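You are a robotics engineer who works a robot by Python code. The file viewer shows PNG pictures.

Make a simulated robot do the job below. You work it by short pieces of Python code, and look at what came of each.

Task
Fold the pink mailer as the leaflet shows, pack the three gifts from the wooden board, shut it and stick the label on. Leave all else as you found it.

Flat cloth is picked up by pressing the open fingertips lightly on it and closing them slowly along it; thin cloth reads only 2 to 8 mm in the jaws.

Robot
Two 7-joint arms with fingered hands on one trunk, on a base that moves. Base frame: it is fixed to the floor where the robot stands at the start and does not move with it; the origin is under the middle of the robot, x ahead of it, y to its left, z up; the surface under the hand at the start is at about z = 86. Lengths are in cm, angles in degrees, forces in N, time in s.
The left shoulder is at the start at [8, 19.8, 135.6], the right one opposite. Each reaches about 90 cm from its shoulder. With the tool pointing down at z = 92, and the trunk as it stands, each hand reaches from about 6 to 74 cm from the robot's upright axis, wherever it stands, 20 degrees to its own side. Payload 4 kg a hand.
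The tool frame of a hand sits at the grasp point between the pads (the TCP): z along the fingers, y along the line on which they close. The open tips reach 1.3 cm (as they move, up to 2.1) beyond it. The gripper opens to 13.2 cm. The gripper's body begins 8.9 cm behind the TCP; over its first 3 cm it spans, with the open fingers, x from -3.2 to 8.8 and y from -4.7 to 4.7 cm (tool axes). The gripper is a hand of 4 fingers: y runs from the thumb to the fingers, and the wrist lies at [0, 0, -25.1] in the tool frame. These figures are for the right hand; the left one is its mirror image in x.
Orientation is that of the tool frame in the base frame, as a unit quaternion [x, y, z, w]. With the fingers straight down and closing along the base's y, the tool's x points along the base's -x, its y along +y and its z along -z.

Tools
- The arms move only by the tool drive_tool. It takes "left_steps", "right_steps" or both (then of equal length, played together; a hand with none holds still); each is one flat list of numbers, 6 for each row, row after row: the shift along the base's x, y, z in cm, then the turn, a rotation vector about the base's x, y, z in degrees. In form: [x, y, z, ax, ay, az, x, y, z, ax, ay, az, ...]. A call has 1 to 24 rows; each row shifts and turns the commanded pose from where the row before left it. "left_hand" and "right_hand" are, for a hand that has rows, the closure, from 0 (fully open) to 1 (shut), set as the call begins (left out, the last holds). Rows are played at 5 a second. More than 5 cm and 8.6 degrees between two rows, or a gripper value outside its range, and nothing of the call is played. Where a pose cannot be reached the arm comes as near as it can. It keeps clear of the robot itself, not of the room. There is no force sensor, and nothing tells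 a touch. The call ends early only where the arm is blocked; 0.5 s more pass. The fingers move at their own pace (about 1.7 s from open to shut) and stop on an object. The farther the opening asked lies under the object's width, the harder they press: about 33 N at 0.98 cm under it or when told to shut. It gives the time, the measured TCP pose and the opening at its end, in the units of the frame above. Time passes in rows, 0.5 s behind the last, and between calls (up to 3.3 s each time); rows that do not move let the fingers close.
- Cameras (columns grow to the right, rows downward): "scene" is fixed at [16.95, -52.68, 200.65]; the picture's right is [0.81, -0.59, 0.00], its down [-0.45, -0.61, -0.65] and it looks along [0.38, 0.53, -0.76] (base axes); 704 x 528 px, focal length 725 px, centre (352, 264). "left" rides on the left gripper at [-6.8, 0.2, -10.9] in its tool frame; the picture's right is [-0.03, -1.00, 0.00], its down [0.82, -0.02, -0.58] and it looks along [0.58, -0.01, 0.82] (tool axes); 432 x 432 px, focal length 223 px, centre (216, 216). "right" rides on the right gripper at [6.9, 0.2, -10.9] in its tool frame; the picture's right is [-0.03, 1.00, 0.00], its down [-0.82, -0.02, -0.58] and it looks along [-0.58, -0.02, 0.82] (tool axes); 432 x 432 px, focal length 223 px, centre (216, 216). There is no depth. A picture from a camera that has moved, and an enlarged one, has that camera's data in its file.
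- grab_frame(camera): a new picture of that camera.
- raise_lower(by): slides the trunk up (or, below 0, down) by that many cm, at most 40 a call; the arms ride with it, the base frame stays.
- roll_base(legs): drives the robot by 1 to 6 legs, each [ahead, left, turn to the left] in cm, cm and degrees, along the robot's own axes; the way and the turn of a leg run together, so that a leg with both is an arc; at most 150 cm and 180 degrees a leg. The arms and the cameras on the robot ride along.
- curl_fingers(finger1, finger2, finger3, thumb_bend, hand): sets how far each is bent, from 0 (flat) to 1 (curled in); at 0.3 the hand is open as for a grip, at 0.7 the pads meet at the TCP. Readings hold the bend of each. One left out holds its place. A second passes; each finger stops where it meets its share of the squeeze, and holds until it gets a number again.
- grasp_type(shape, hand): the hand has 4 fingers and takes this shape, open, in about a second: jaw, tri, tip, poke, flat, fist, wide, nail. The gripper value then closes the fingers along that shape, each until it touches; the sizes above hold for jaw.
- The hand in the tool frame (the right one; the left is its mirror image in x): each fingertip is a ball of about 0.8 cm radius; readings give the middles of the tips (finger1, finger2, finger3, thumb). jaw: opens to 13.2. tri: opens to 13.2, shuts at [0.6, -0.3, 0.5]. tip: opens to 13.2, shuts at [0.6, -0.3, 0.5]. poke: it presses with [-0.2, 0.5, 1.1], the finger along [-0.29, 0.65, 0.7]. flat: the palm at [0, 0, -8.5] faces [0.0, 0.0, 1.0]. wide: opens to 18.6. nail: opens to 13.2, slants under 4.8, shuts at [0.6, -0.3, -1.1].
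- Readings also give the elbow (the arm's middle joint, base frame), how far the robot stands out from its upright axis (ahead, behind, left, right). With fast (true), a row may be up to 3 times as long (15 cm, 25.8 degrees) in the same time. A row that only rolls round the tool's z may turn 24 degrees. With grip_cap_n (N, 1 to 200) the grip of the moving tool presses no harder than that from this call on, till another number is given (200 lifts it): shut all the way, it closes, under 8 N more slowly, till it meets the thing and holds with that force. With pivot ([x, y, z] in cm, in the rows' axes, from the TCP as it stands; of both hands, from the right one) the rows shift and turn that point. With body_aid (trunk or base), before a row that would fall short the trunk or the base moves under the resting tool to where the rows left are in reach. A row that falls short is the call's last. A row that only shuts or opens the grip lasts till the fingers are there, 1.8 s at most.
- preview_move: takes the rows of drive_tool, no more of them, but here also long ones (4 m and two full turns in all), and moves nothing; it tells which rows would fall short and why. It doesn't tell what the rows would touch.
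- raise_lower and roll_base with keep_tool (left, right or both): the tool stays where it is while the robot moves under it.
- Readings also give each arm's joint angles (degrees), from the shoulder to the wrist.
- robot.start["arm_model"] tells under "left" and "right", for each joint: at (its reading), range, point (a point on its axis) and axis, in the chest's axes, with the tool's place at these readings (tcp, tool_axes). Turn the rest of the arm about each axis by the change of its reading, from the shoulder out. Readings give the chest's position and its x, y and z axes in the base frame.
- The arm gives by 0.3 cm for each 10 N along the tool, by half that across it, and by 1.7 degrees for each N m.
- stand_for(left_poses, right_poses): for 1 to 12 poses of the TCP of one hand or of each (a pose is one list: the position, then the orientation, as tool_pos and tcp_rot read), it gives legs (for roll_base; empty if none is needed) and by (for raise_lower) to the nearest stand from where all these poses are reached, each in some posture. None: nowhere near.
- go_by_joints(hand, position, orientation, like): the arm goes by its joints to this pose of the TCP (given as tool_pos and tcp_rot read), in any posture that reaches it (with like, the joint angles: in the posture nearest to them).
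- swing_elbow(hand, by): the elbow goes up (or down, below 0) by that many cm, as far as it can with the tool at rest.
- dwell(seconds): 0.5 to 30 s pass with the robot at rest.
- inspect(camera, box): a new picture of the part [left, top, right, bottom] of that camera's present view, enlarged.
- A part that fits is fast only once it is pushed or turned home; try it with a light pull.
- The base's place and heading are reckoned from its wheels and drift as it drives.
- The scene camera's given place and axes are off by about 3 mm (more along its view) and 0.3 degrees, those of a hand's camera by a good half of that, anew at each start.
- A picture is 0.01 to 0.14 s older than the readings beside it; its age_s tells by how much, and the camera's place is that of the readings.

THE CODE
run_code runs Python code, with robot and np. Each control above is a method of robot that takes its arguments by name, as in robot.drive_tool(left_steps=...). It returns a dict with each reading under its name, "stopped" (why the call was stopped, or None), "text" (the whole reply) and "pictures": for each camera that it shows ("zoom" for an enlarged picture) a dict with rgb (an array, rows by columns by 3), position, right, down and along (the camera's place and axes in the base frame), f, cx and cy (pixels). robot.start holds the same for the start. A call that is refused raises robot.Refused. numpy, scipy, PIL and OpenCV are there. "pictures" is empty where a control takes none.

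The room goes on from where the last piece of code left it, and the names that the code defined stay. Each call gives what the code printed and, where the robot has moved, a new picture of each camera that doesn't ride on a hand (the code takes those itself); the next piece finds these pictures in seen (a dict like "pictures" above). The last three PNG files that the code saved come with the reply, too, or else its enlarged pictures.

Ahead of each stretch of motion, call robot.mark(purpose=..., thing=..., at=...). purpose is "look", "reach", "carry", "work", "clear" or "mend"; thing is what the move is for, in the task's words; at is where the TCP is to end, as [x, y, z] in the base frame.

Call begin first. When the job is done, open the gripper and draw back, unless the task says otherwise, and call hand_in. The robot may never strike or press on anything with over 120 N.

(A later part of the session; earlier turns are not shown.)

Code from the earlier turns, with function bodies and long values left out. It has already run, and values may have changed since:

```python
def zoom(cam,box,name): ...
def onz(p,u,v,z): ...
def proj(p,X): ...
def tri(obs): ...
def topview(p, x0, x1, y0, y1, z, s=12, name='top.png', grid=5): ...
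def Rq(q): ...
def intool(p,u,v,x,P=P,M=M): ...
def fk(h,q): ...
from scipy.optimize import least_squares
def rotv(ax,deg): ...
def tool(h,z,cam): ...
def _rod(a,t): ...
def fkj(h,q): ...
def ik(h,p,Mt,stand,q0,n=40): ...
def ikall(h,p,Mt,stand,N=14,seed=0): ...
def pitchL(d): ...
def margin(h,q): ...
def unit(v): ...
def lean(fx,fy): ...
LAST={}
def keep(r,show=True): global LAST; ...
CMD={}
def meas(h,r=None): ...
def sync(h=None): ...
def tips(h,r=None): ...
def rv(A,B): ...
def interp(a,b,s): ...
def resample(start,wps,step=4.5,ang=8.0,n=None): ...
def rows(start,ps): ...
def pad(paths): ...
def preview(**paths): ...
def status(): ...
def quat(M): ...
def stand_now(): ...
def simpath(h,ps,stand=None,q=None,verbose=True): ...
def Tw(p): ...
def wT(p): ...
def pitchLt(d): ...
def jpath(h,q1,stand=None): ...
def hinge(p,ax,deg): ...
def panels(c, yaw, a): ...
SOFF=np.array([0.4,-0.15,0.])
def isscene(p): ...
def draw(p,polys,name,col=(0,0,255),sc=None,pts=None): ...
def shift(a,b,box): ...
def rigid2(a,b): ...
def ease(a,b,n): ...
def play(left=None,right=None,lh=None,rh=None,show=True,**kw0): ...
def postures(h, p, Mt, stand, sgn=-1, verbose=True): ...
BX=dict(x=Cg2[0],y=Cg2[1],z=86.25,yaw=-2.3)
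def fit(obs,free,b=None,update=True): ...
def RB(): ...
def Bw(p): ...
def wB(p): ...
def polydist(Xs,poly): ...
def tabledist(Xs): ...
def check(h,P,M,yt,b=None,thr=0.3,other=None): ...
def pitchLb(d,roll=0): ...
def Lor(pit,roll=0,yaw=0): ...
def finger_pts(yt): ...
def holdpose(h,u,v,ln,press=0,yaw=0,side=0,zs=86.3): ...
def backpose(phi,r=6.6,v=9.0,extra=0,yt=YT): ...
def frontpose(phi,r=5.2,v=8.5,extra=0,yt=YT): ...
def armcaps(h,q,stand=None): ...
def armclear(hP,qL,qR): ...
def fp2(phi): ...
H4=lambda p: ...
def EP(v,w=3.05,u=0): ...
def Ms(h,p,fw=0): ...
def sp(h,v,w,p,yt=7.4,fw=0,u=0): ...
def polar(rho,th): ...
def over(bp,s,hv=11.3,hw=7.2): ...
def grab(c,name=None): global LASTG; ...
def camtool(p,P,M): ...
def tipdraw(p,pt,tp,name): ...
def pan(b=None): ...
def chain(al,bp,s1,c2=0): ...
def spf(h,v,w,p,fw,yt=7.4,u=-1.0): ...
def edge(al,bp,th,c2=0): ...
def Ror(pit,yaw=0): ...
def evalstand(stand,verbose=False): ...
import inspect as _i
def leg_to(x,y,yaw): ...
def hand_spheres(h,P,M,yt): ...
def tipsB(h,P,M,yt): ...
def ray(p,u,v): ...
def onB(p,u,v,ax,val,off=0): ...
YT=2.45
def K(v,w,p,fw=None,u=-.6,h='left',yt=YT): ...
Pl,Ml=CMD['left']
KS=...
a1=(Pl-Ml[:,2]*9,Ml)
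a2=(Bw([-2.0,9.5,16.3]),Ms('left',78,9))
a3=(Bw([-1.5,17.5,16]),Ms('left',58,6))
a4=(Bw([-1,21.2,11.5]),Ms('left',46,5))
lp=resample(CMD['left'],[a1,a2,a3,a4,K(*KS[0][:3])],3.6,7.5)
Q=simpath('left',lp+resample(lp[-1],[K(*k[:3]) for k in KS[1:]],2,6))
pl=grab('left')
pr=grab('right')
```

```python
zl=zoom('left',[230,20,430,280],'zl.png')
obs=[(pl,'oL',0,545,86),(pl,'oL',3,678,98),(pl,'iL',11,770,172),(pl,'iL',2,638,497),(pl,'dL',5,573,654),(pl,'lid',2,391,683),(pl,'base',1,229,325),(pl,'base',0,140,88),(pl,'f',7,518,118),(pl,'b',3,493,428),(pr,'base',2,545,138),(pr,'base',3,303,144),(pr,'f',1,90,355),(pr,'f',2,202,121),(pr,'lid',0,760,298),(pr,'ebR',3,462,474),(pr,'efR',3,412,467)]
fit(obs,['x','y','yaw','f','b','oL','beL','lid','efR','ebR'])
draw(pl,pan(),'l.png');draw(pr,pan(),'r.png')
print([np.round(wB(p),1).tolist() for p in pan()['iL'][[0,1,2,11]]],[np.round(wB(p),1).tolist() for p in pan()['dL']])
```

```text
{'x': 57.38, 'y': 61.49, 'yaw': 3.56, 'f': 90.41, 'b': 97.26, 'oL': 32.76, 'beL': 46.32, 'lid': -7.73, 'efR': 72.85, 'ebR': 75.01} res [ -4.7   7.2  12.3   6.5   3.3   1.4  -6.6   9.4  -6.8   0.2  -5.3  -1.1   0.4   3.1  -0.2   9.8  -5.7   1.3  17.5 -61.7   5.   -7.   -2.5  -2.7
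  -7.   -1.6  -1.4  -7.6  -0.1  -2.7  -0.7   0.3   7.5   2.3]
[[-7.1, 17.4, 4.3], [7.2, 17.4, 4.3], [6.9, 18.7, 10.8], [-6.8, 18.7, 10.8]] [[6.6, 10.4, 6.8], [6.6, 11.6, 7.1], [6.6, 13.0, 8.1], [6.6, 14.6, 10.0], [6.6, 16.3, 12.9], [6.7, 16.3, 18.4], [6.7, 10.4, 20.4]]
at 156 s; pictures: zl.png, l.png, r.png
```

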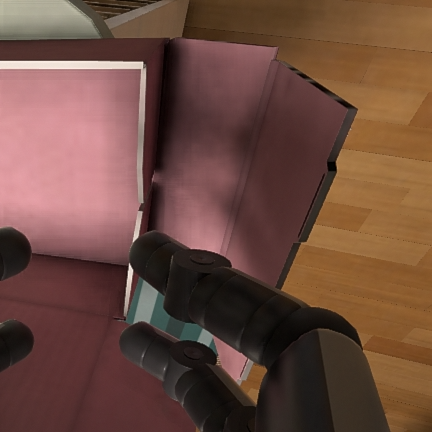

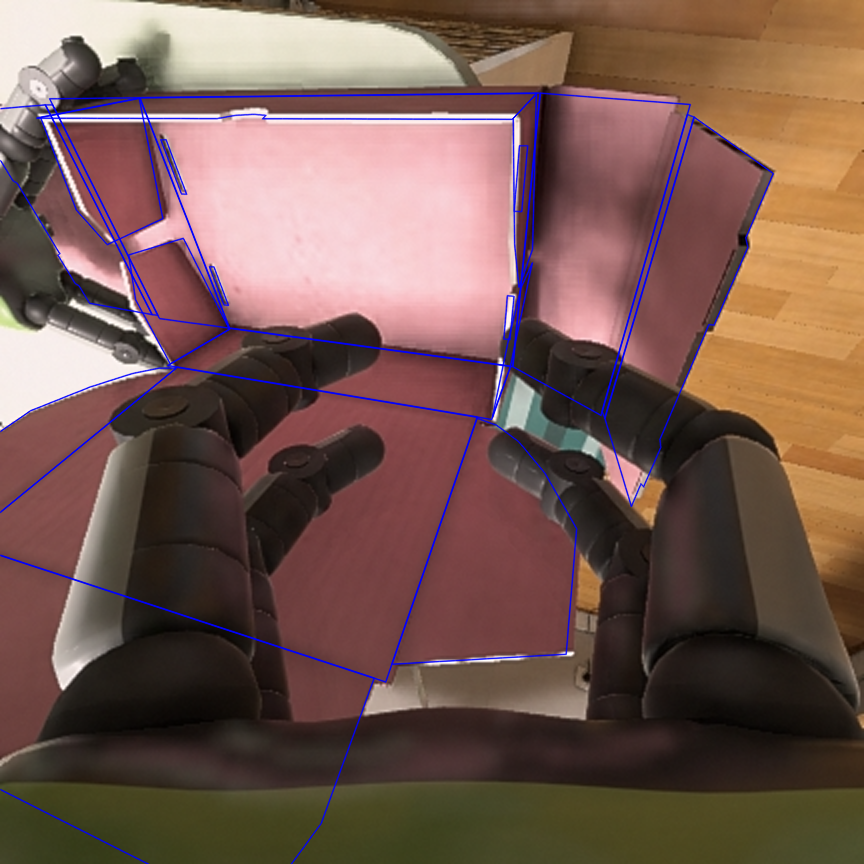

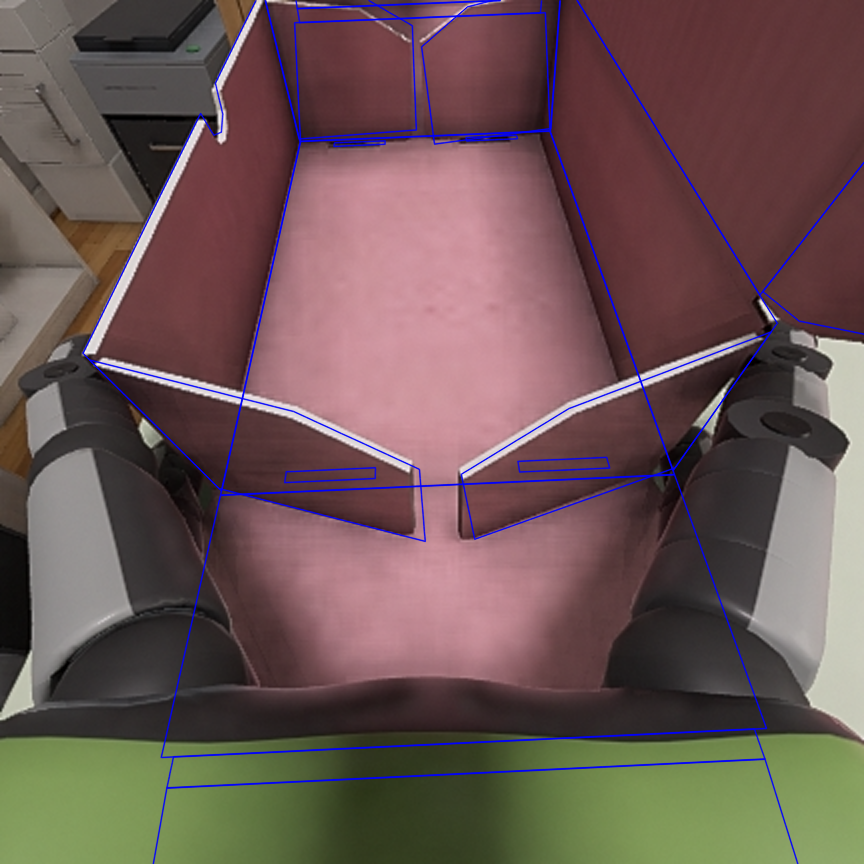

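```python
obs=[o if o[1]!='b' else (pl,'b',2,493,428) for o in obs]
fit(obs,['x','y','yaw','f','b','oL','beL','lid','efR','ebR'])
print([np.round(wB(p),1).tolist() for p in pan()['iL'][[0,1,2,11]]],[np.round(wB(p),1).tolist() for p in pan()['dL']])
def farpose(u,v,w,p,fw):
    M=Ms('left',p,fw);return Bw([u,v,w])-M@np.array([1.8,0,.5]),M
q1=farpose(4.5,6.5,19.0,78,28);q2=farpose(9,6,19.2,78,32);q3=farpose(12.0,6,18.6,78,34);q4=farpose(4,11,18,70,22)
a3=(Bw([-1,19,15.2]),Ms('left',55,8));a4=(Bw([-1,23,10.5]),Ms('left',46,5))
lp=resample(CMD['left'],[q1],3.5,7)+ease(q1,q3,5)+resample(q3,[q4,a3,a4],4,7.5)
for a in lp: print(wB(a[0]),check('left',*a,2.45,thr=.8))
Q=simpath('left',lp);print(np.round(Q[::2]).astype(int))
```

```text
{'x': 57.16, 'y': 61.52, 'yaw': 3.52, 'f': 92.32, 'b': 95.07, 'oL': 36.57, 'beL': 41.9, 'lid': -4.91, 'efR': 73.59, 'ebR': 73.51} res [-3.1  1.4  8.9  1.   4.3 -4.3 -8.8 12.1 -5.5  0.5 -4.9 -1.  -0.1  0.7 -1.4  4.9 -4.4  1.8 -0.9 -7.5  1.4 -7.1 -5.9 -2.9 -5.9 -3.2 -0.7 -8.1  1.6
 -5.  -0.3  0.1  6.1  1.8]
[[-7.2, 17.2, 4.7], [7.2, 17.2, 4.7], [6.9, 18.5, 11.2], [-6.8, 18.5, 11.2]] [[6.9, 10.4, 6.8], [6.9, 11.6, 7.1], [6.8, 13.0, 8.1], [6.8, 14.6, 10.0], [6.8, 16.3, 12.9], [6.8, 16.3, 18.4], [6.8, 10.4, 20.5]]
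[-0.11  9.45 17.02] 
[ 1.29  8.03 17.8 ] 
[ 2.68  6.6  18.59] 
[ 3.83  6.53 18.5 ] fo+_tip/lid 0.5, fo-_shaft/lid 0.3, fo-_tip/lid 0.1, fo-_shaft/dL 0.6
[ 5.52  6.42 18.37] fo+_shaft/lid -0.8, fo+_tip/lid -0.6, fo-_shaft/lid -0.8, fo-_tip/lid -0.1, fo+_shaft/t -0.2, fo-_shaft/t 0.4, fo-_shaft/dL -1.0
[ 7.39  6.29 18.22] fo+_shaft/lid -0.1, fo-_shaft/lid 0.5, fc+_shaft/lid 0.5, fc+_tip/lid 0.1, fc-_shaft/lid -0.2, fc-_tip/lid -0.4, fo+_shaft/t -0.8, fo-_shaft/t 0.8, fo-_shaft/dL 0.3, fc-_shaft/dL 0.2
[ 9.09  6.18 18.09] fc+_shaft/lid -0.8, fc+_tip/lid -0.1, fc-_shaft/lid -0.6, fc-_tip/lid 0.4, fo+_shaft/t -1.0, fo-_shaft/t 0.3, fc+_shaft/t 0.6, body/t 0.1, fc-_shaft/dL -0.9
[10.23  6.1  18.  ] fc+_shaft/lid -0.9, fc-_shaft/lid 0.1, fo+_shaft/t -0.7, fo-_shaft/t 0.1, fc+_shaft/t -0.3, fc-_shaft/t 0.7, body/t -0.9, fc-_shaft/dL -1.0
[ 7.01  8.13 17.9 ] fo+_shaft/lid -0.4, fc+_tip/lid 0.6, fc-_shaft/lid 0.3, fc-_tip/lid -0.0, fo+_shaft/t -0.9, fo-_shaft/dL 0.2, fc-_shaft/dL 0.2, fc-_tip/dL -0.0
[ 3.79 10.15 17.81] fo+_tip/lid 0.6, fo-_shaft/dL 0.2, fo-_tip/dL 0.0
[ 1.61 12.52 17.32] 
[ 0.51 15.24 16.43] 
[-0.58 17.97 15.54] 
[-1.   20.53 13.4 ] 
[-1.  23.  10.5] 
left max err 0.00 at 12 qmin [  -5  -26   65   24   46 -153  -48] qmax [  35   -8   89   85  106 -115  -24] end [  35   -8   82   24  106 -152  -48] elbow minz 108
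[[   3  -25   83   71   76 -148  -24]
 [  -5  -24   73   85   56 -131  -33]
 [  -5  -20   70   81   52 -125  -38]
 [  -5  -14   67   77   47 -117  -43]
 [   0  -18   72   75   57 -123  -43]
 [  12  -26   83   69   79 -138  -38]
 [  25  -21   89   46  101 -151  -36]
 [  35   -8   82   24  106 -152  -48]]
at 156 s; pictures: none, as the robot has not moved
```

```python
q3=farpose(11.7,6,18.7,78,34)
robot.mark(purpose='work',thing='lid of the pink mailer',at=[float(x) for x in q3[0]])
play(left=resample(CMD['left'],[q1],3.5,7)+ease(q1,q3,6),show=False)
pr1=grab('right','r0.png');print(LAST['right_fingertips'])
robot.mark(purpose='reach',thing='left side wall of the pink mailer',at=[float(x) for x in a4[0]])
play(left=resample(q3,[q4,a3,a4],3.6,7))
print(LAST['right_fingertips'])
pl=grab('left');draw(pl,pan(),'l.png');pr=grab('right');draw(pr,pan(),'r.png')
```

```text
[[1.81, 8.83, -0.1], [-1.87, 6.61, 0.77], [-1.86, -6.96, 0.59], [1.89, -8.94, -0.22]]
t 161.3 stopped None
  left [54.63 84.71 96.88] dev [-0.12  0.29  0.13] rot dev [-0.28 -0.07 -0.13] w 3.25 q [  36   -8   79   29  112 -158  -42]
  right [57.51 51.2  88.93] dev [-0.05  0.21  0.03] rot dev [-0.21  0.27  0.03] w 16.15 q [  10   -6   62   22  104 -118   24]
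[[1.81, 8.83, -0.1], [-1.87, 6.61, 0.77], [-1.78, -6.44, 0.6], [1.89, -8.94, -0.22]]
at 161 s; pictures: scene, r0.png, l.png, r.png
```

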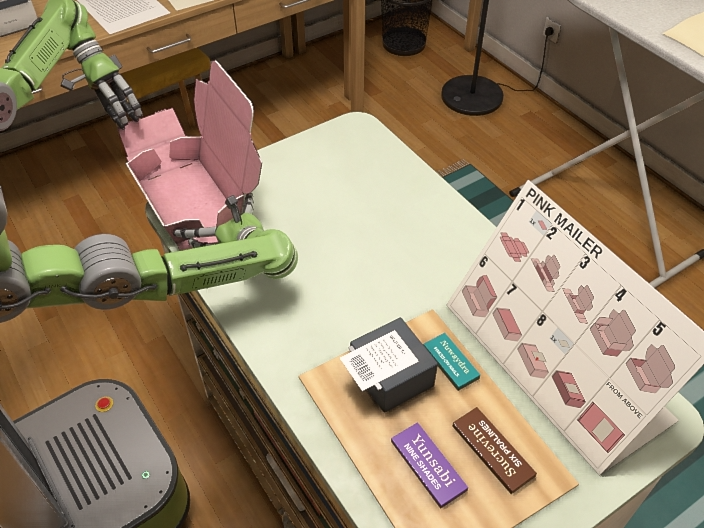

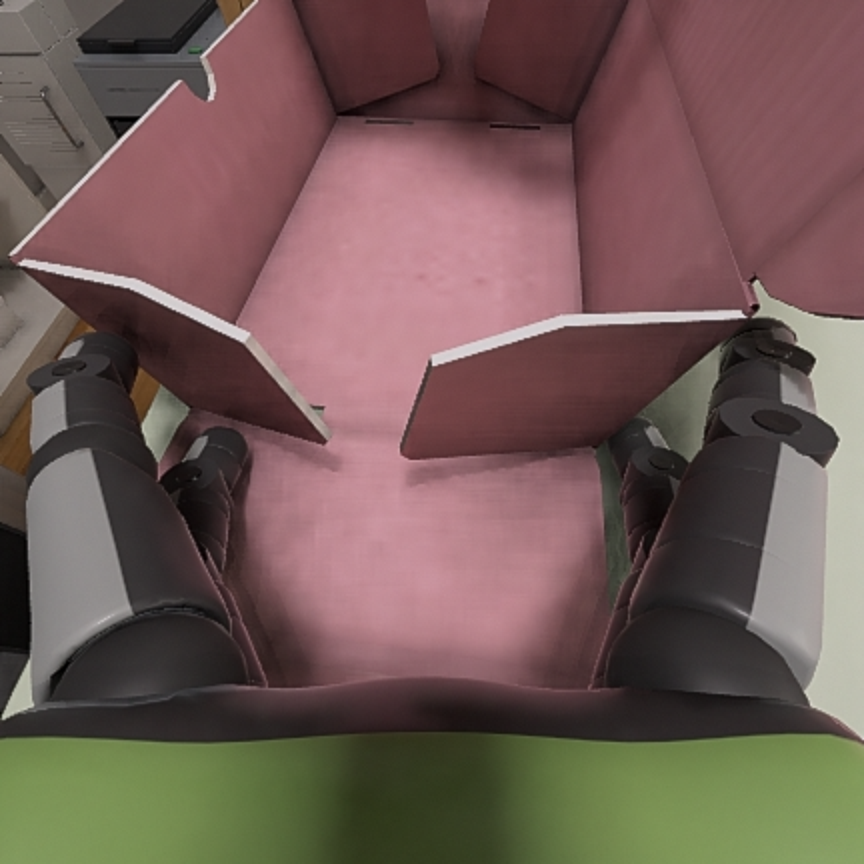

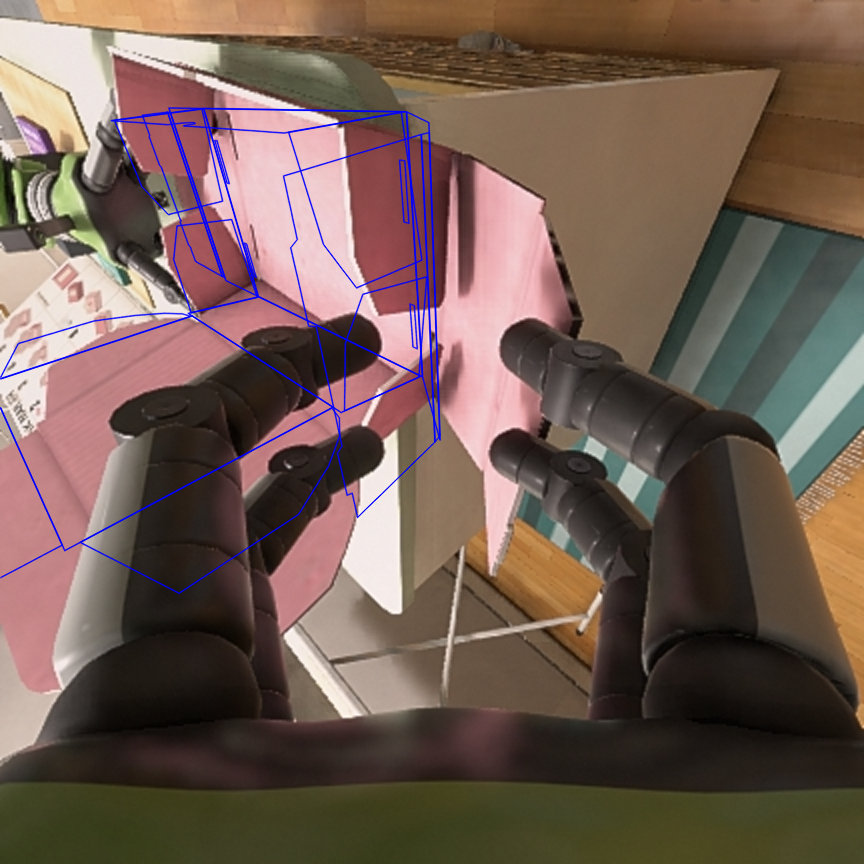

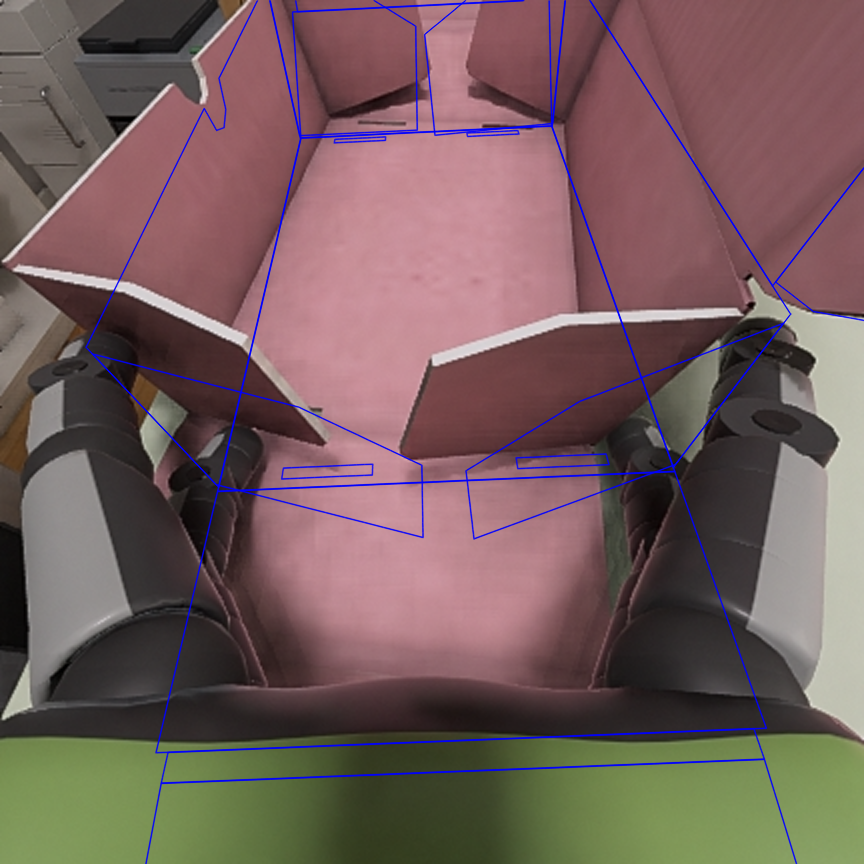

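```python
BX.update(yaw=-5,y=63.5,f=72,b=78,lid=-5,efL=78,ebL=78,oL=37,beL=42)
obs=[(pr,'base',2,566,124),(pr,'base',3,329,117),(pr,'f',1,8,262),(pr,'f',2,176,88),(pr,'lid',0,751,278),(pr,'ebR',3,434,360),(pr,'efR',3,246,341),(pr,'ebR',4,403,458),(pr,'efR',4,325,443),(pr,'ebR',1,742,313),(pr,'ebR',2,560,319),(pr,'efR',2,126,288),(pr,'base',1,598,447),(pr,'base',0,190,411),
 (pl,'f',7,342,124),(pl,'f',1,111,47),(pl,'oL',3,470,154),(pl,'iL',11,546,203),(pl,'iL',2,492,576),(pl,'base',1,265,283),(pl,'lid',0,196,316)]
fit(obs,['x','y','yaw','f','b','oL','beL','efR','ebR'])
ps=grab('scene')
draw(pl,pan(),'l.png');draw(pr,pan(),'r.png');draw(ps,pan(),'s.png')
print([np.round(wT(p),1).tolist() for p in pan()['base']])
```

```text
{'x': 56.0, 'y': 63.42, 'yaw': -2.49, 'f': 80.97, 'b': 76.77, 'oL': 42.02, 'beL': -8.96, 'efR': 75.06, 'ebR': 70.92} res [-15.8  -7.3 -19.9  -0.8 -20.9   1.3 -20.3 -11.9  -5.9 -19.5  -2.   -0.   14.1   7.4  -4.1   6.6  13.9  11.3   5.1 -20.7   7.5  -9.9   9.8   6.
  -2.2  -5.7 -16.3  11.1 -21.8 -26.8 -11.6   4.2  -3.5  -2.    6.1  48.8  -8.4 -11.1  -6.9  -7.    2.9   2.2]
[[1.7, -17.7, 0.1], [16.6, -17.8, 0.1], [16.6, 5.0, 0.1], [1.7, 5.1, 0.1]]
at 161 s; pictures: l.png, r.png, s.png
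```

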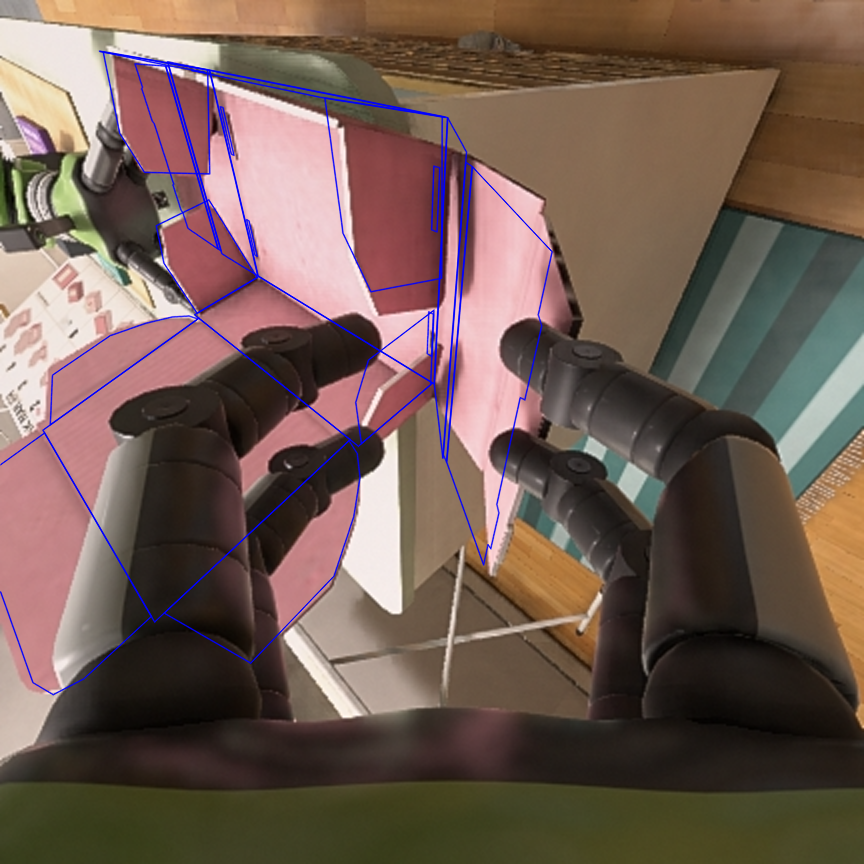

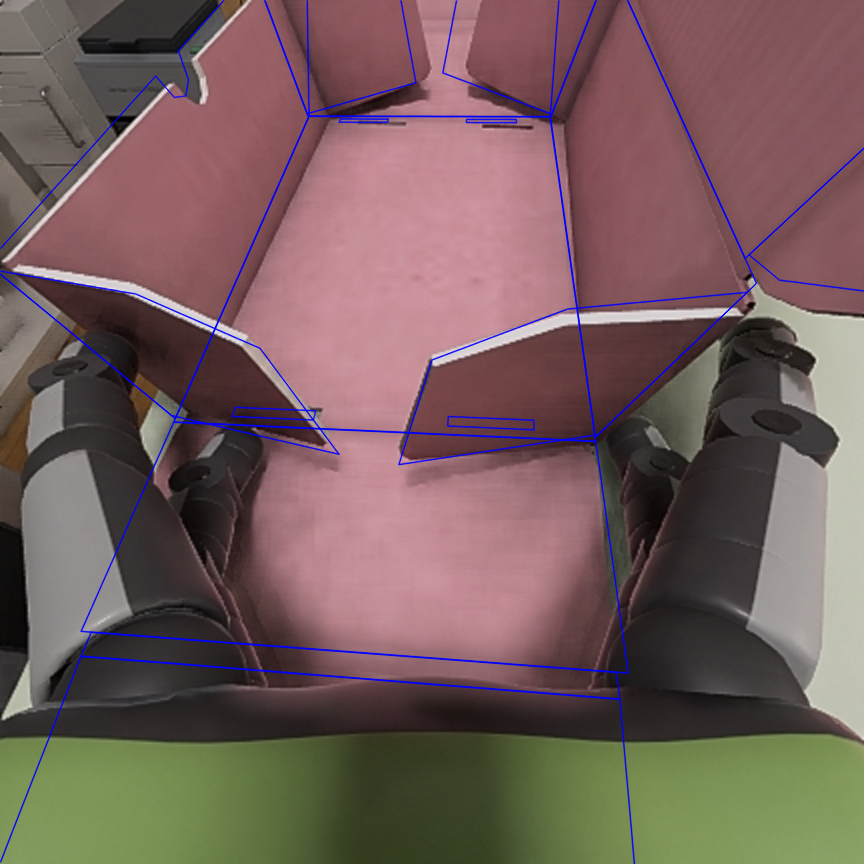

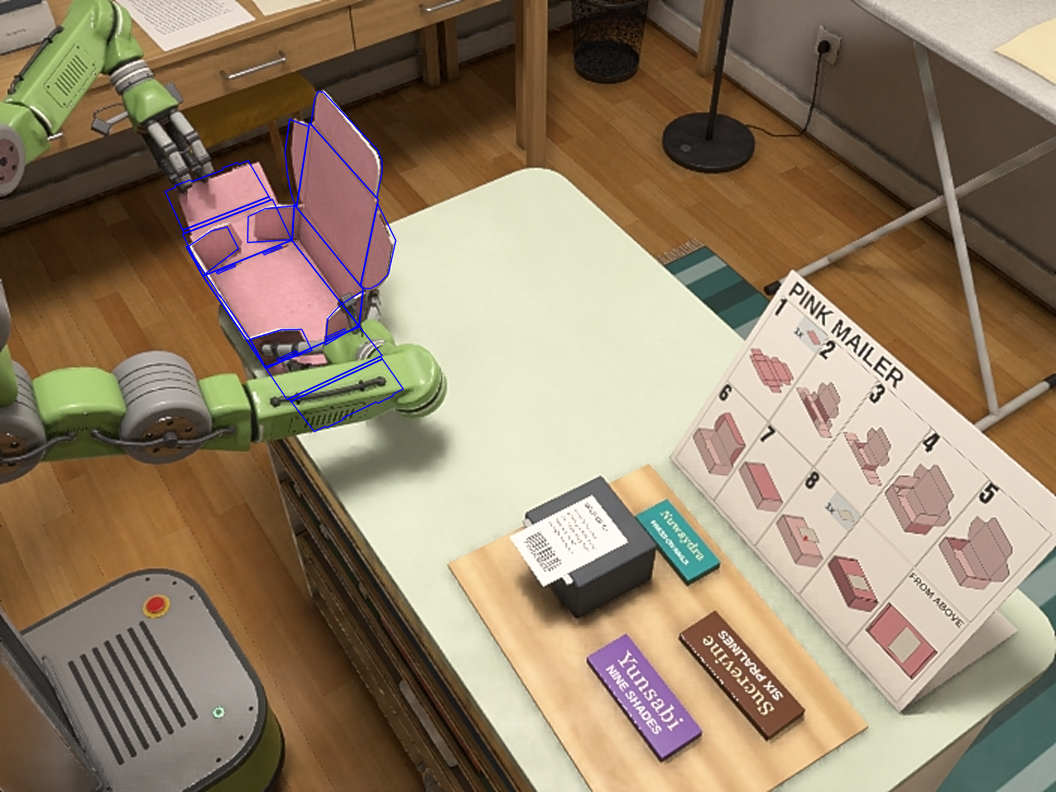

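```python
z1=zoom('scene',[90,70,230,210],'z1.png')
z2=zoom('left',[150,40,330,300],'z2.png')
z3=zoom('right',[130,0,330,130],'z3.png')
status();print(wB(tips('left')))
```

```text
t 161.3 stopped None
  left [54.63 84.71 96.88] dev [-0.12  0.29  0.13] rot dev [-0.28 -0.07 -0.13] w 3.25 q [  36   -8   79   29  112 -158  -42]
  right [57.51 51.2  88.93] dev [-0.05  0.21  0.03] rot dev [-0.21  0.27  0.03] w 16.15 q [  10   -6   62   22  104 -118   24]
[[-3.96 18.83 11.7 ]
 [-0.34 19.23 12.11]
 [-0.43 22.81  8.71]
 [-4.02 22.39  8.4 ]]
at 161 s; pictures: z1.png, z2.png, z3.png
```

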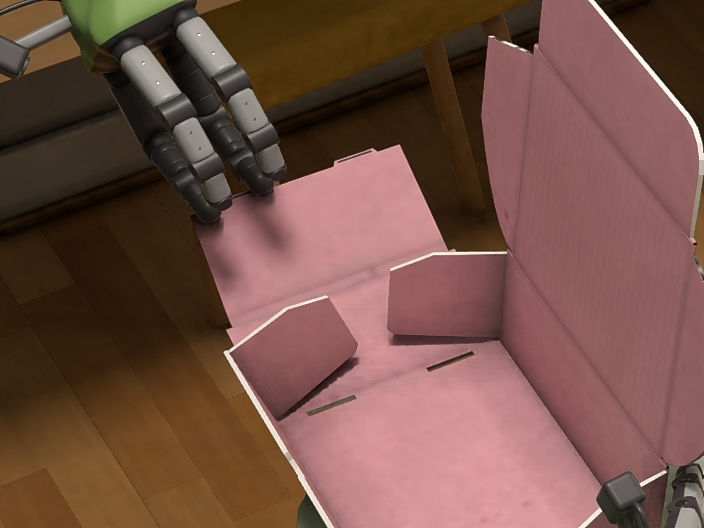

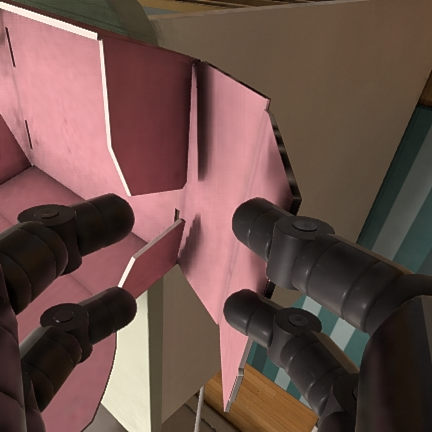

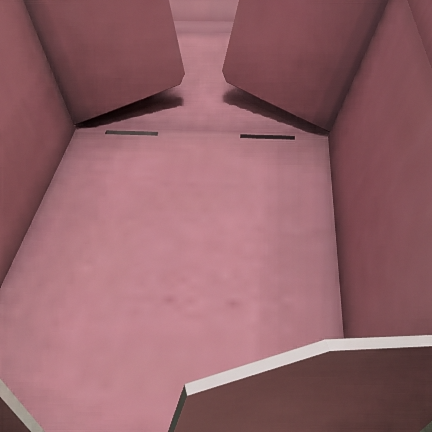

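```python
def fit2(obs,free,b=None,update=True):
    b0=dict(b or BX)
    def f(x):
        bb=dict(b0);bb.update(zip(free,x));pm=pan(bb);o=[]
        for p,n,i,u,v,sc in obs:
            off=SOFF if isscene(p) else 0
            wt=np.linalg.norm(pm[n][0]-p['position'])/p['f']/sc*10
            wt=wt*(0.6 if isscene(p) else 1)
            if isinstance(i,tuple):
                a,c=proj(p,pm[n][list(i)]-off)*sc;d=unit(c-a);o.append(wt*(d[0]*(v-a[1])-d[1]*(u-a[0])))
            else: o+=list(wt*(proj(p,pm[n][i]-off)*sc-[u,v]))
        return np.array(o)
    s=least_squares(f,[b0.get(k,0) for k in free],loss='soft_l1',f_scale=2);b0.update(zip(free,s.x))
    print({k:round(float(b0[k]),2) for k in free},'res mm',np.round(s.fun,1))
    if update: BX.update(b0)
    return b0
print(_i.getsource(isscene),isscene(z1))
BX.update(oL=18,beL=45,yaw=-4)
obs=[(pr,'base',2,566,124),(pr,'base',3,329,117),(pr,'f',1,8,262),(pr,'f',2,176,88),(pr,'lid',0,751,278),(pr,'ebR',3,434,360),(pr,'efR',3,246,341),(pr,'ebR',4,403,458),(pr,'efR',4,325,443),(pr,'base',1,598,447),(pr,'base',0,190,411),
 (pl,'f',7,342,124),(pl,'f',1,111,47),(pl,'oL',3,546,203),(pl,'iL',11,580,325),(pl,'iL',2,492,576),(pl,'base',1,265,283),(pl,'lid',0,196,316)]
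obs=[o+(2,) for o in obs]+[o+(1,) for o in [(z1,'iL',11,195,228),(z1,'iL',2,400,146),(z1,'oL',3,227,329),(z1,'oL',2,454,251),(z1,'base',3,277,420),(z1,'base',2,500,340),(z1,'f',7,226,352),(z1,'b',2,508,252),(z1,'lid',2,535,47),(z1,'lid',1,695,242),(z1,'efL',3,327,297),(z1,'ebL',3,390,269)]]
fit2(obs,['x','y','yaw','f','b','oL','beL','efR','ebR','lid','efL','ebL'])
draw(pl,pan(),'l.png');draw(pr,pan(),'r.png');draw(z1,pan(),'s.png',sc=1)
print([np.round(wT(p),1).tolist() for p in pan()['base']]);print(wB(tips('left')),wB(tips('right')))
```

```text
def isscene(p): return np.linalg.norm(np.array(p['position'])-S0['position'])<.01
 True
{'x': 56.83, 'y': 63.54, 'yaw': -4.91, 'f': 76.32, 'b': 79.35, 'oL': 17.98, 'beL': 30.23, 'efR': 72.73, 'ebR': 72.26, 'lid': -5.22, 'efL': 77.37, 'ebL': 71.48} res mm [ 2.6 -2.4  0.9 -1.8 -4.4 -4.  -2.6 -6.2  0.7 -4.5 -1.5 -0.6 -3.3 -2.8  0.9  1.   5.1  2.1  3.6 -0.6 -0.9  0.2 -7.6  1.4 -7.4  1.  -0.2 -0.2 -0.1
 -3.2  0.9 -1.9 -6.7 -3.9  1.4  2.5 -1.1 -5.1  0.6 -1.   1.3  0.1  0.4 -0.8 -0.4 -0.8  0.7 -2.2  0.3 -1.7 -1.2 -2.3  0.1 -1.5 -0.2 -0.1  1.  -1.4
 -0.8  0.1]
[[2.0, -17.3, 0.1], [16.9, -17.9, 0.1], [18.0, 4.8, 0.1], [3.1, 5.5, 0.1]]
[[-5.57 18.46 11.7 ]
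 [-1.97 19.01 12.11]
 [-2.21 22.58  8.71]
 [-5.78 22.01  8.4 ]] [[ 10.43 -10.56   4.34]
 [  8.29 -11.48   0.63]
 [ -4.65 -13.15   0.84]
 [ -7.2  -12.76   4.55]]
at 161 s; pictures: l.png, r.png, s.png
```

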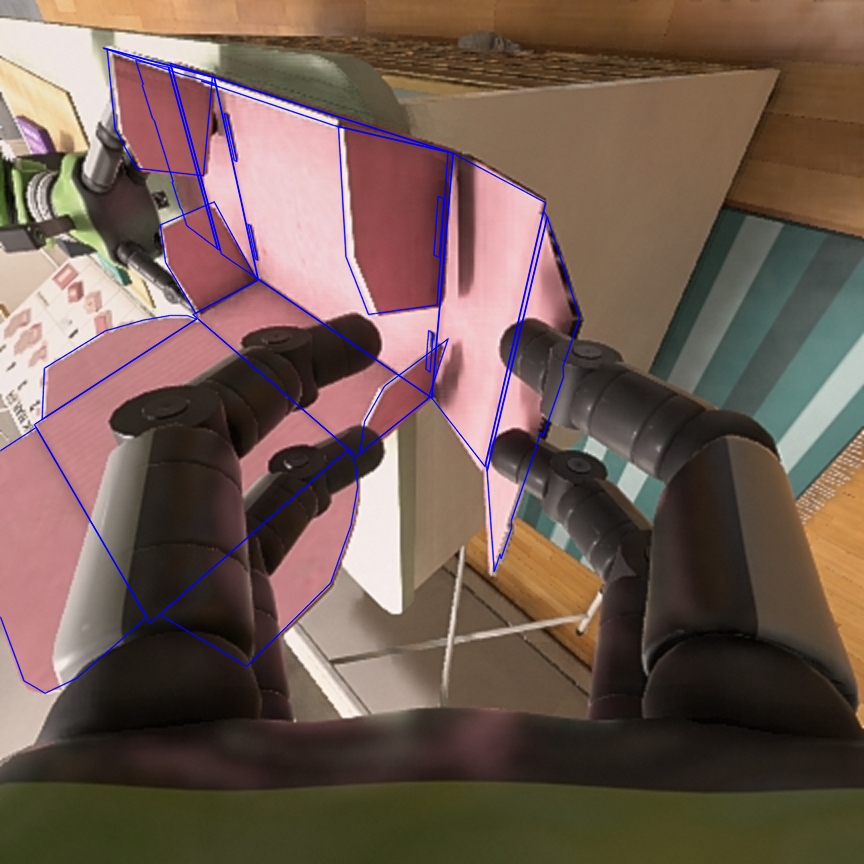

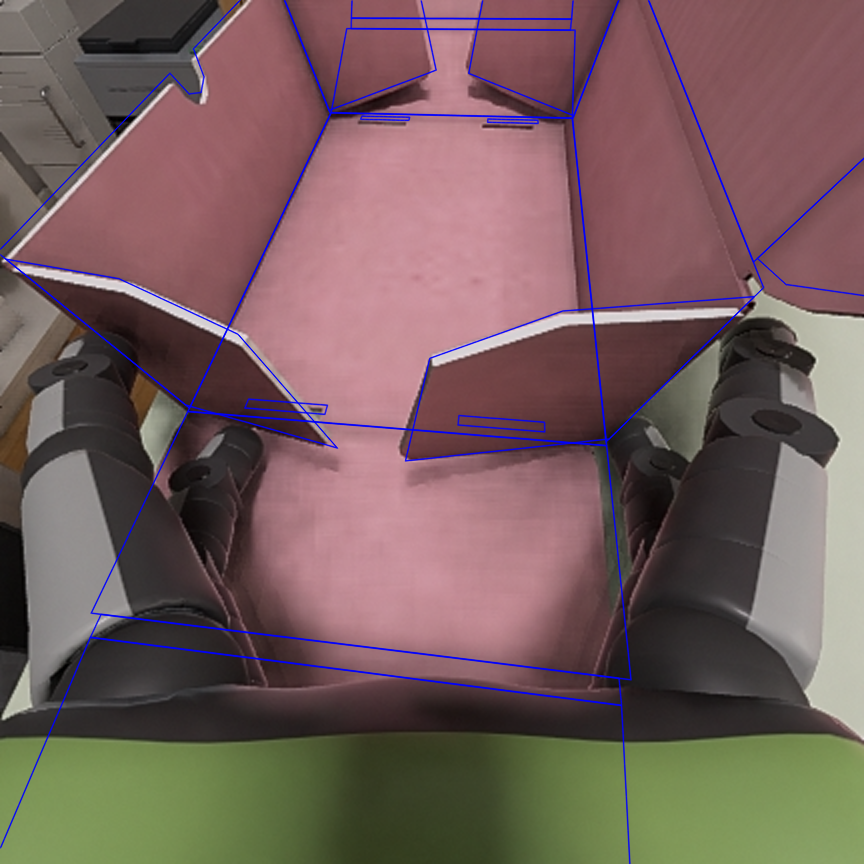

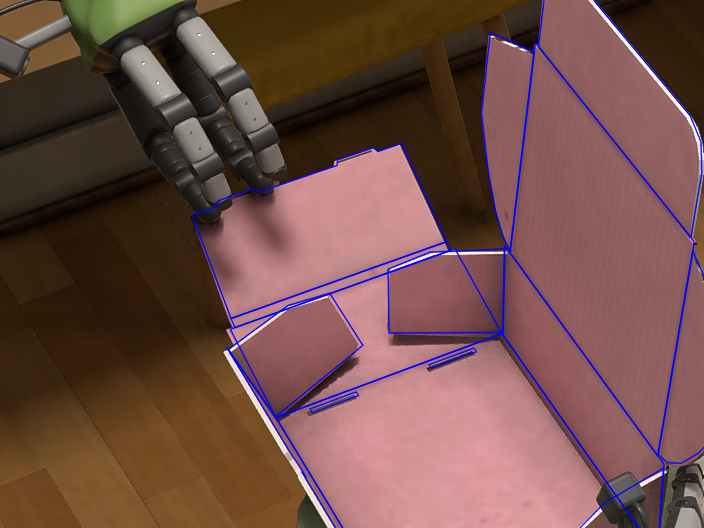

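```python
print(LAST['right_bend'],LAST['right_fingertips'])
def cradle(v=-12.55,w=.9,pit=45,u=0):
    M=Ror(pit);return Bw([u,v,w])-M@np.array([-1.8,0,.7]),M
c0=cradle(-13.6,1.9,34);c1=cradle(w=1.3);c2=cradle(w=.4)
b=dict(BX);b.update(f=86,b=86)
P,M=cradle();print(wB(P),[wB(P+M@np.array(t)) for t in [(1.8,9.3,-.5),(1.8,-9.3,-.5)]])
print(check('right',P,M,10.1,b=b,thr=1.0))
rp=resample(CMD['right'],[c0,c1],2,5);Q=simpath('right',rp);print(np.round(Q).astype(int))
def trail(v,w,p,u=-.6,fw=4):
    M=Ms('left',p,fw);return Bw([u,v,w])-M@np.array([0,-2.45,.5]),M
print(wB(tips('left')).mean(0))
w1=trail(20.8,12.6,46,-3);w2=trail(24,12.4,46,-1.8);w3=K(22.3,9.3,42);w4=K(21,7.8,40)
lp=resample(CMD['left'],[w1,w2,w3,w4],2.5,6);Q=simpath('left',lp);print(np.round(Q).astype(int))
preview(left=lp)
```

```text
[0.16, 0.34, 0.36, 0.18] [[1.81, 8.83, -0.1], [-1.87, 6.61, 0.77], [-1.78, -6.44, 0.6], [1.89, -8.94, -0.22]]
[  0.   -11.77   2.67] [array([  9.3 , -10.85,   4.29]), array([ -9.3 , -10.85,   4.29])]
fc-_shaft/f 0.7, fc+_shaft/b 0.7, fc-_shaft/efR 0.7, fc+_shaft/ebR 0.7, fc+_shaft/dR 0.3
right max err 0.00 at 0 qmin [   3  -24   66   26   81 -116   27] qmax [  11  -11   76   41  100 -110   39] end [   3  -24   76   41   81 -110   39] elbow minz 109
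[[  11  -11   66   26  100 -116   27]
 [  10  -18   71   32   96 -114   30]
 [   9  -23   75   36   91 -112   33]
 [   6  -24   75   39   86 -111   36]
 [   3  -24   76   41   81 -110   39]]
[-3.88 20.51 10.23]
left max err 0.00 at 2 qmin [  32   -3   51    4  103 -161  -63] qmax [  35   22   87   16  112 -149  -45] end [  34   22   51   12  103 -149  -63] elbow minz 115
[[  33   -3   85   16  111 -157  -45]
 [  32    2   87    7  112 -161  -45]
 [  33   10   81    4  112 -161  -47]
 [  34   14   73    6  109 -158  -51]
 [  34   17   65    8  107 -155  -55]
 [  35   22   55   11  104 -152  -60]
 [  34   22   51   12  103 -149  -63]]
every row is in reach
left fingertips at the last pose, as now bent (base frame): [[56.3, 84.8, 93.9], [59.8, 84.5, 94.2], [60.4, 87.7, 90.4], [56.8, 88.0, 90.2]]
at 161 s; pictures: scene
```

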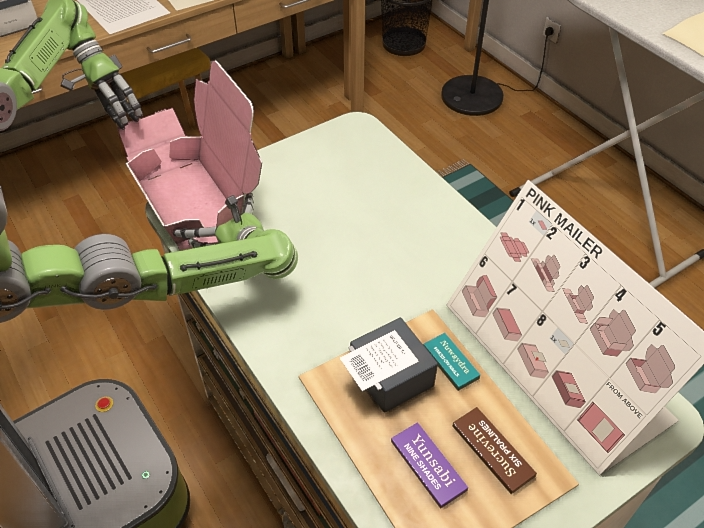

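```python
robot.mark(purpose='mend',thing='left side wall of the pink mailer',at=[float(x) for x in w2[0]])
w1=trail(21,12.8,47,-3.2)
play(left=resample(CMD['left'],[w1,interp(w1,w2,.6)],1.5,5))
pl=grab('left');pr=grab('right');z1=zoom('scene',[90,70,230,210],'z1.png')
draw(pl,pan(),'l.png');draw(pr,pan(),'r.png')
```

```text
t 162.9 stopped None
  left [ 56.17  85.17 101.1 ] dev [0.   0.13 0.24] rot dev [-0.1   0.15 -0.1 ] w 3.18 q [  33    7   84    6  116 -165  -42]
  right [57.52 51.21 88.92] dev [-0.04  0.22  0.02] rot dev [-0.14  0.21 -0.02] w 16.15 q [  10   -6   62   22  104 -118   24]
at 163 s; pictures: scene, z1.png, l.png, r.png
```

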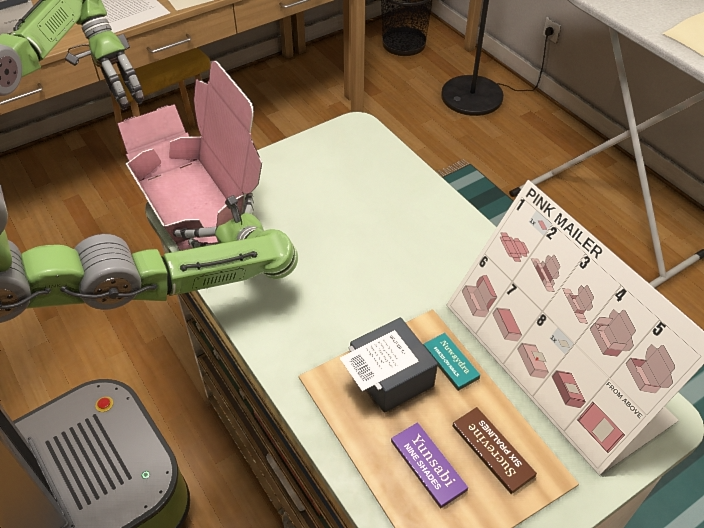

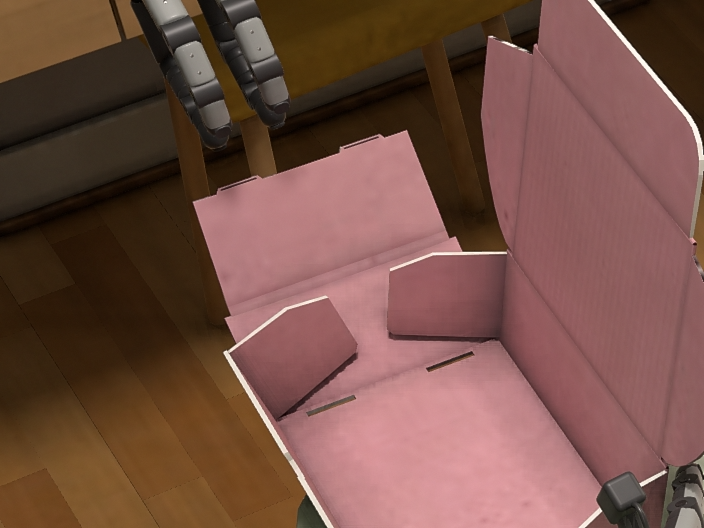

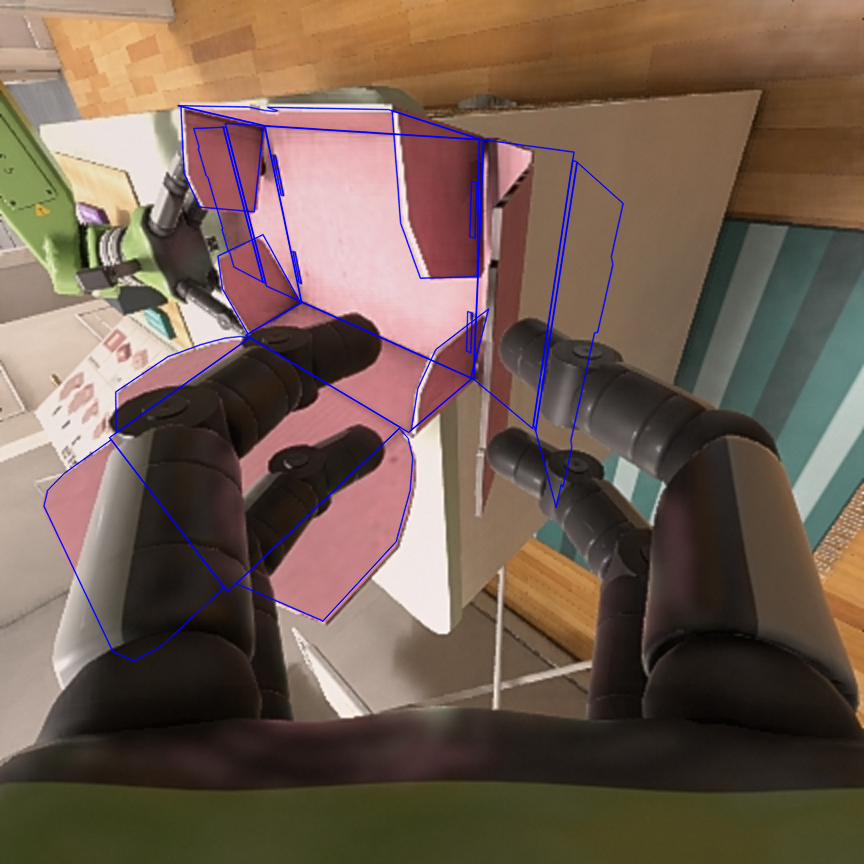

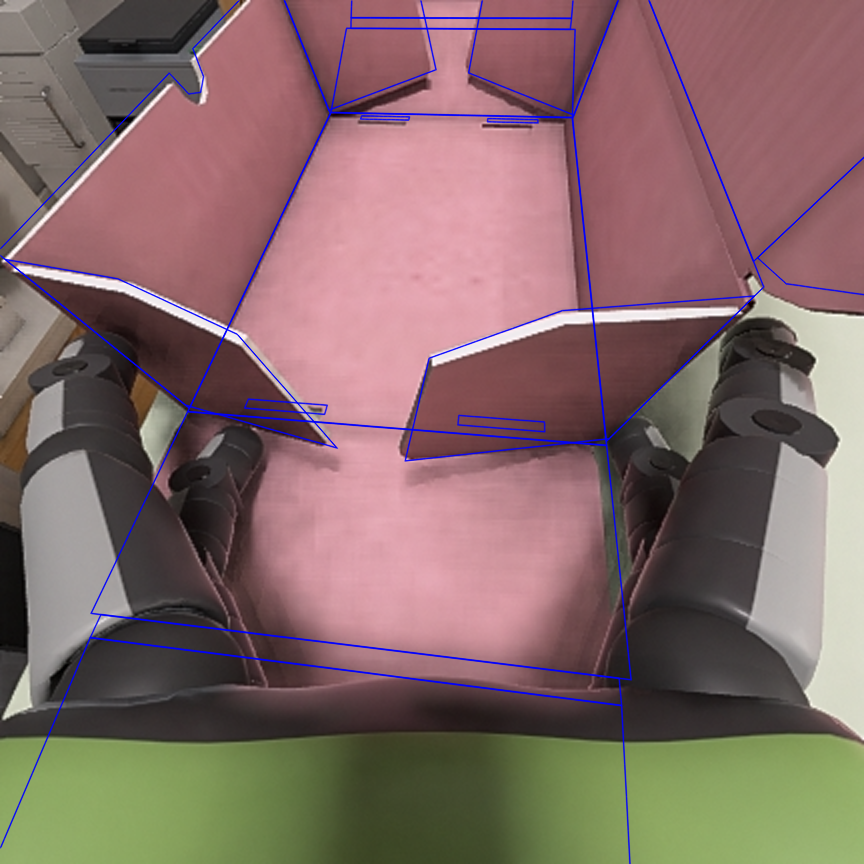

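```python
obs=[(pl,'oL',3,531,150,2),(pl,'iL',11,496,206,2),(pl,'iL',2,480,513,2),(pl,'oL',0,488,140,2),(z1,'iL',11,194,201,1),(z1,'iL',2,408,131,1),(z1,'oL',3,225,318,1),(z1,'oL',2,456,237,1)]
fit2(obs,['oL','beL'])
robot.mark(purpose='mend',thing='front and back walls of the pink mailer',at=[float(x) for x in c2[0]])
keep(robot.curl_fingers(finger1=.02,thumb_bend=.02,hand='right'),False)
print(LAST['right_bend'],LAST['right_fingertips'])
cA=(CMD['right'][0]+[0,-.5,.8],CMD['right'][1]);c0=cradle(-13.8,1.9,36);c1=cradle(-12.7,1.35)
rp=resample(CMD['right'],[cA,c0,c1],2,5)
for a in rp: print(check('right',*a,10.1))
play(right=rp)
print(LAST['right_bend'],wB(tips('right')))
pr=grab('right');draw(pr,pan(),'r.png')
```

```text
{'oL': 34.55, 'beL': 30.16} res mm [ 1.   3.4  0.4  1.4 -1.   0.4 -2.9 -0.1  0.3 -0.6  0.3 -1.6  1.3 -1.1 -0.1 -1.1]
[0.02, 0.34, 0.36, 0.0] [[1.76, 10.19, -1.2], [-1.87, 6.61, 0.77], [-1.78, -6.44, 0.6], [1.89, -9.81, -1.0]]





fc-_shaft/f 0.2, fc-_shaft/efR 0.2, fc+_shaft/dR 0.1
t 166.3 stopped None
  left [ 56.28  85.29 100.94] dev [0.11 0.25 0.08] rot dev [-0.1   0.15 -0.1 ] w 3.18 q [  33    7   84    6  116 -165  -42]
  right [55.67 51.83 89.52] dev [-0.14  0.17  0.15] rot dev [-0.14  0.08 -0.15] w 18.38 q [   3  -28   81   39   80 -108   38]
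[0.02, 0.34, 0.36, 0.0] [[ 10.04 -11.39   5.35]
 [  6.45 -12.56   1.4 ]
 [ -6.57 -12.45   1.51]
 [ -9.8  -11.1    5.24]]
at 166 s; pictures: scene, r.png
```

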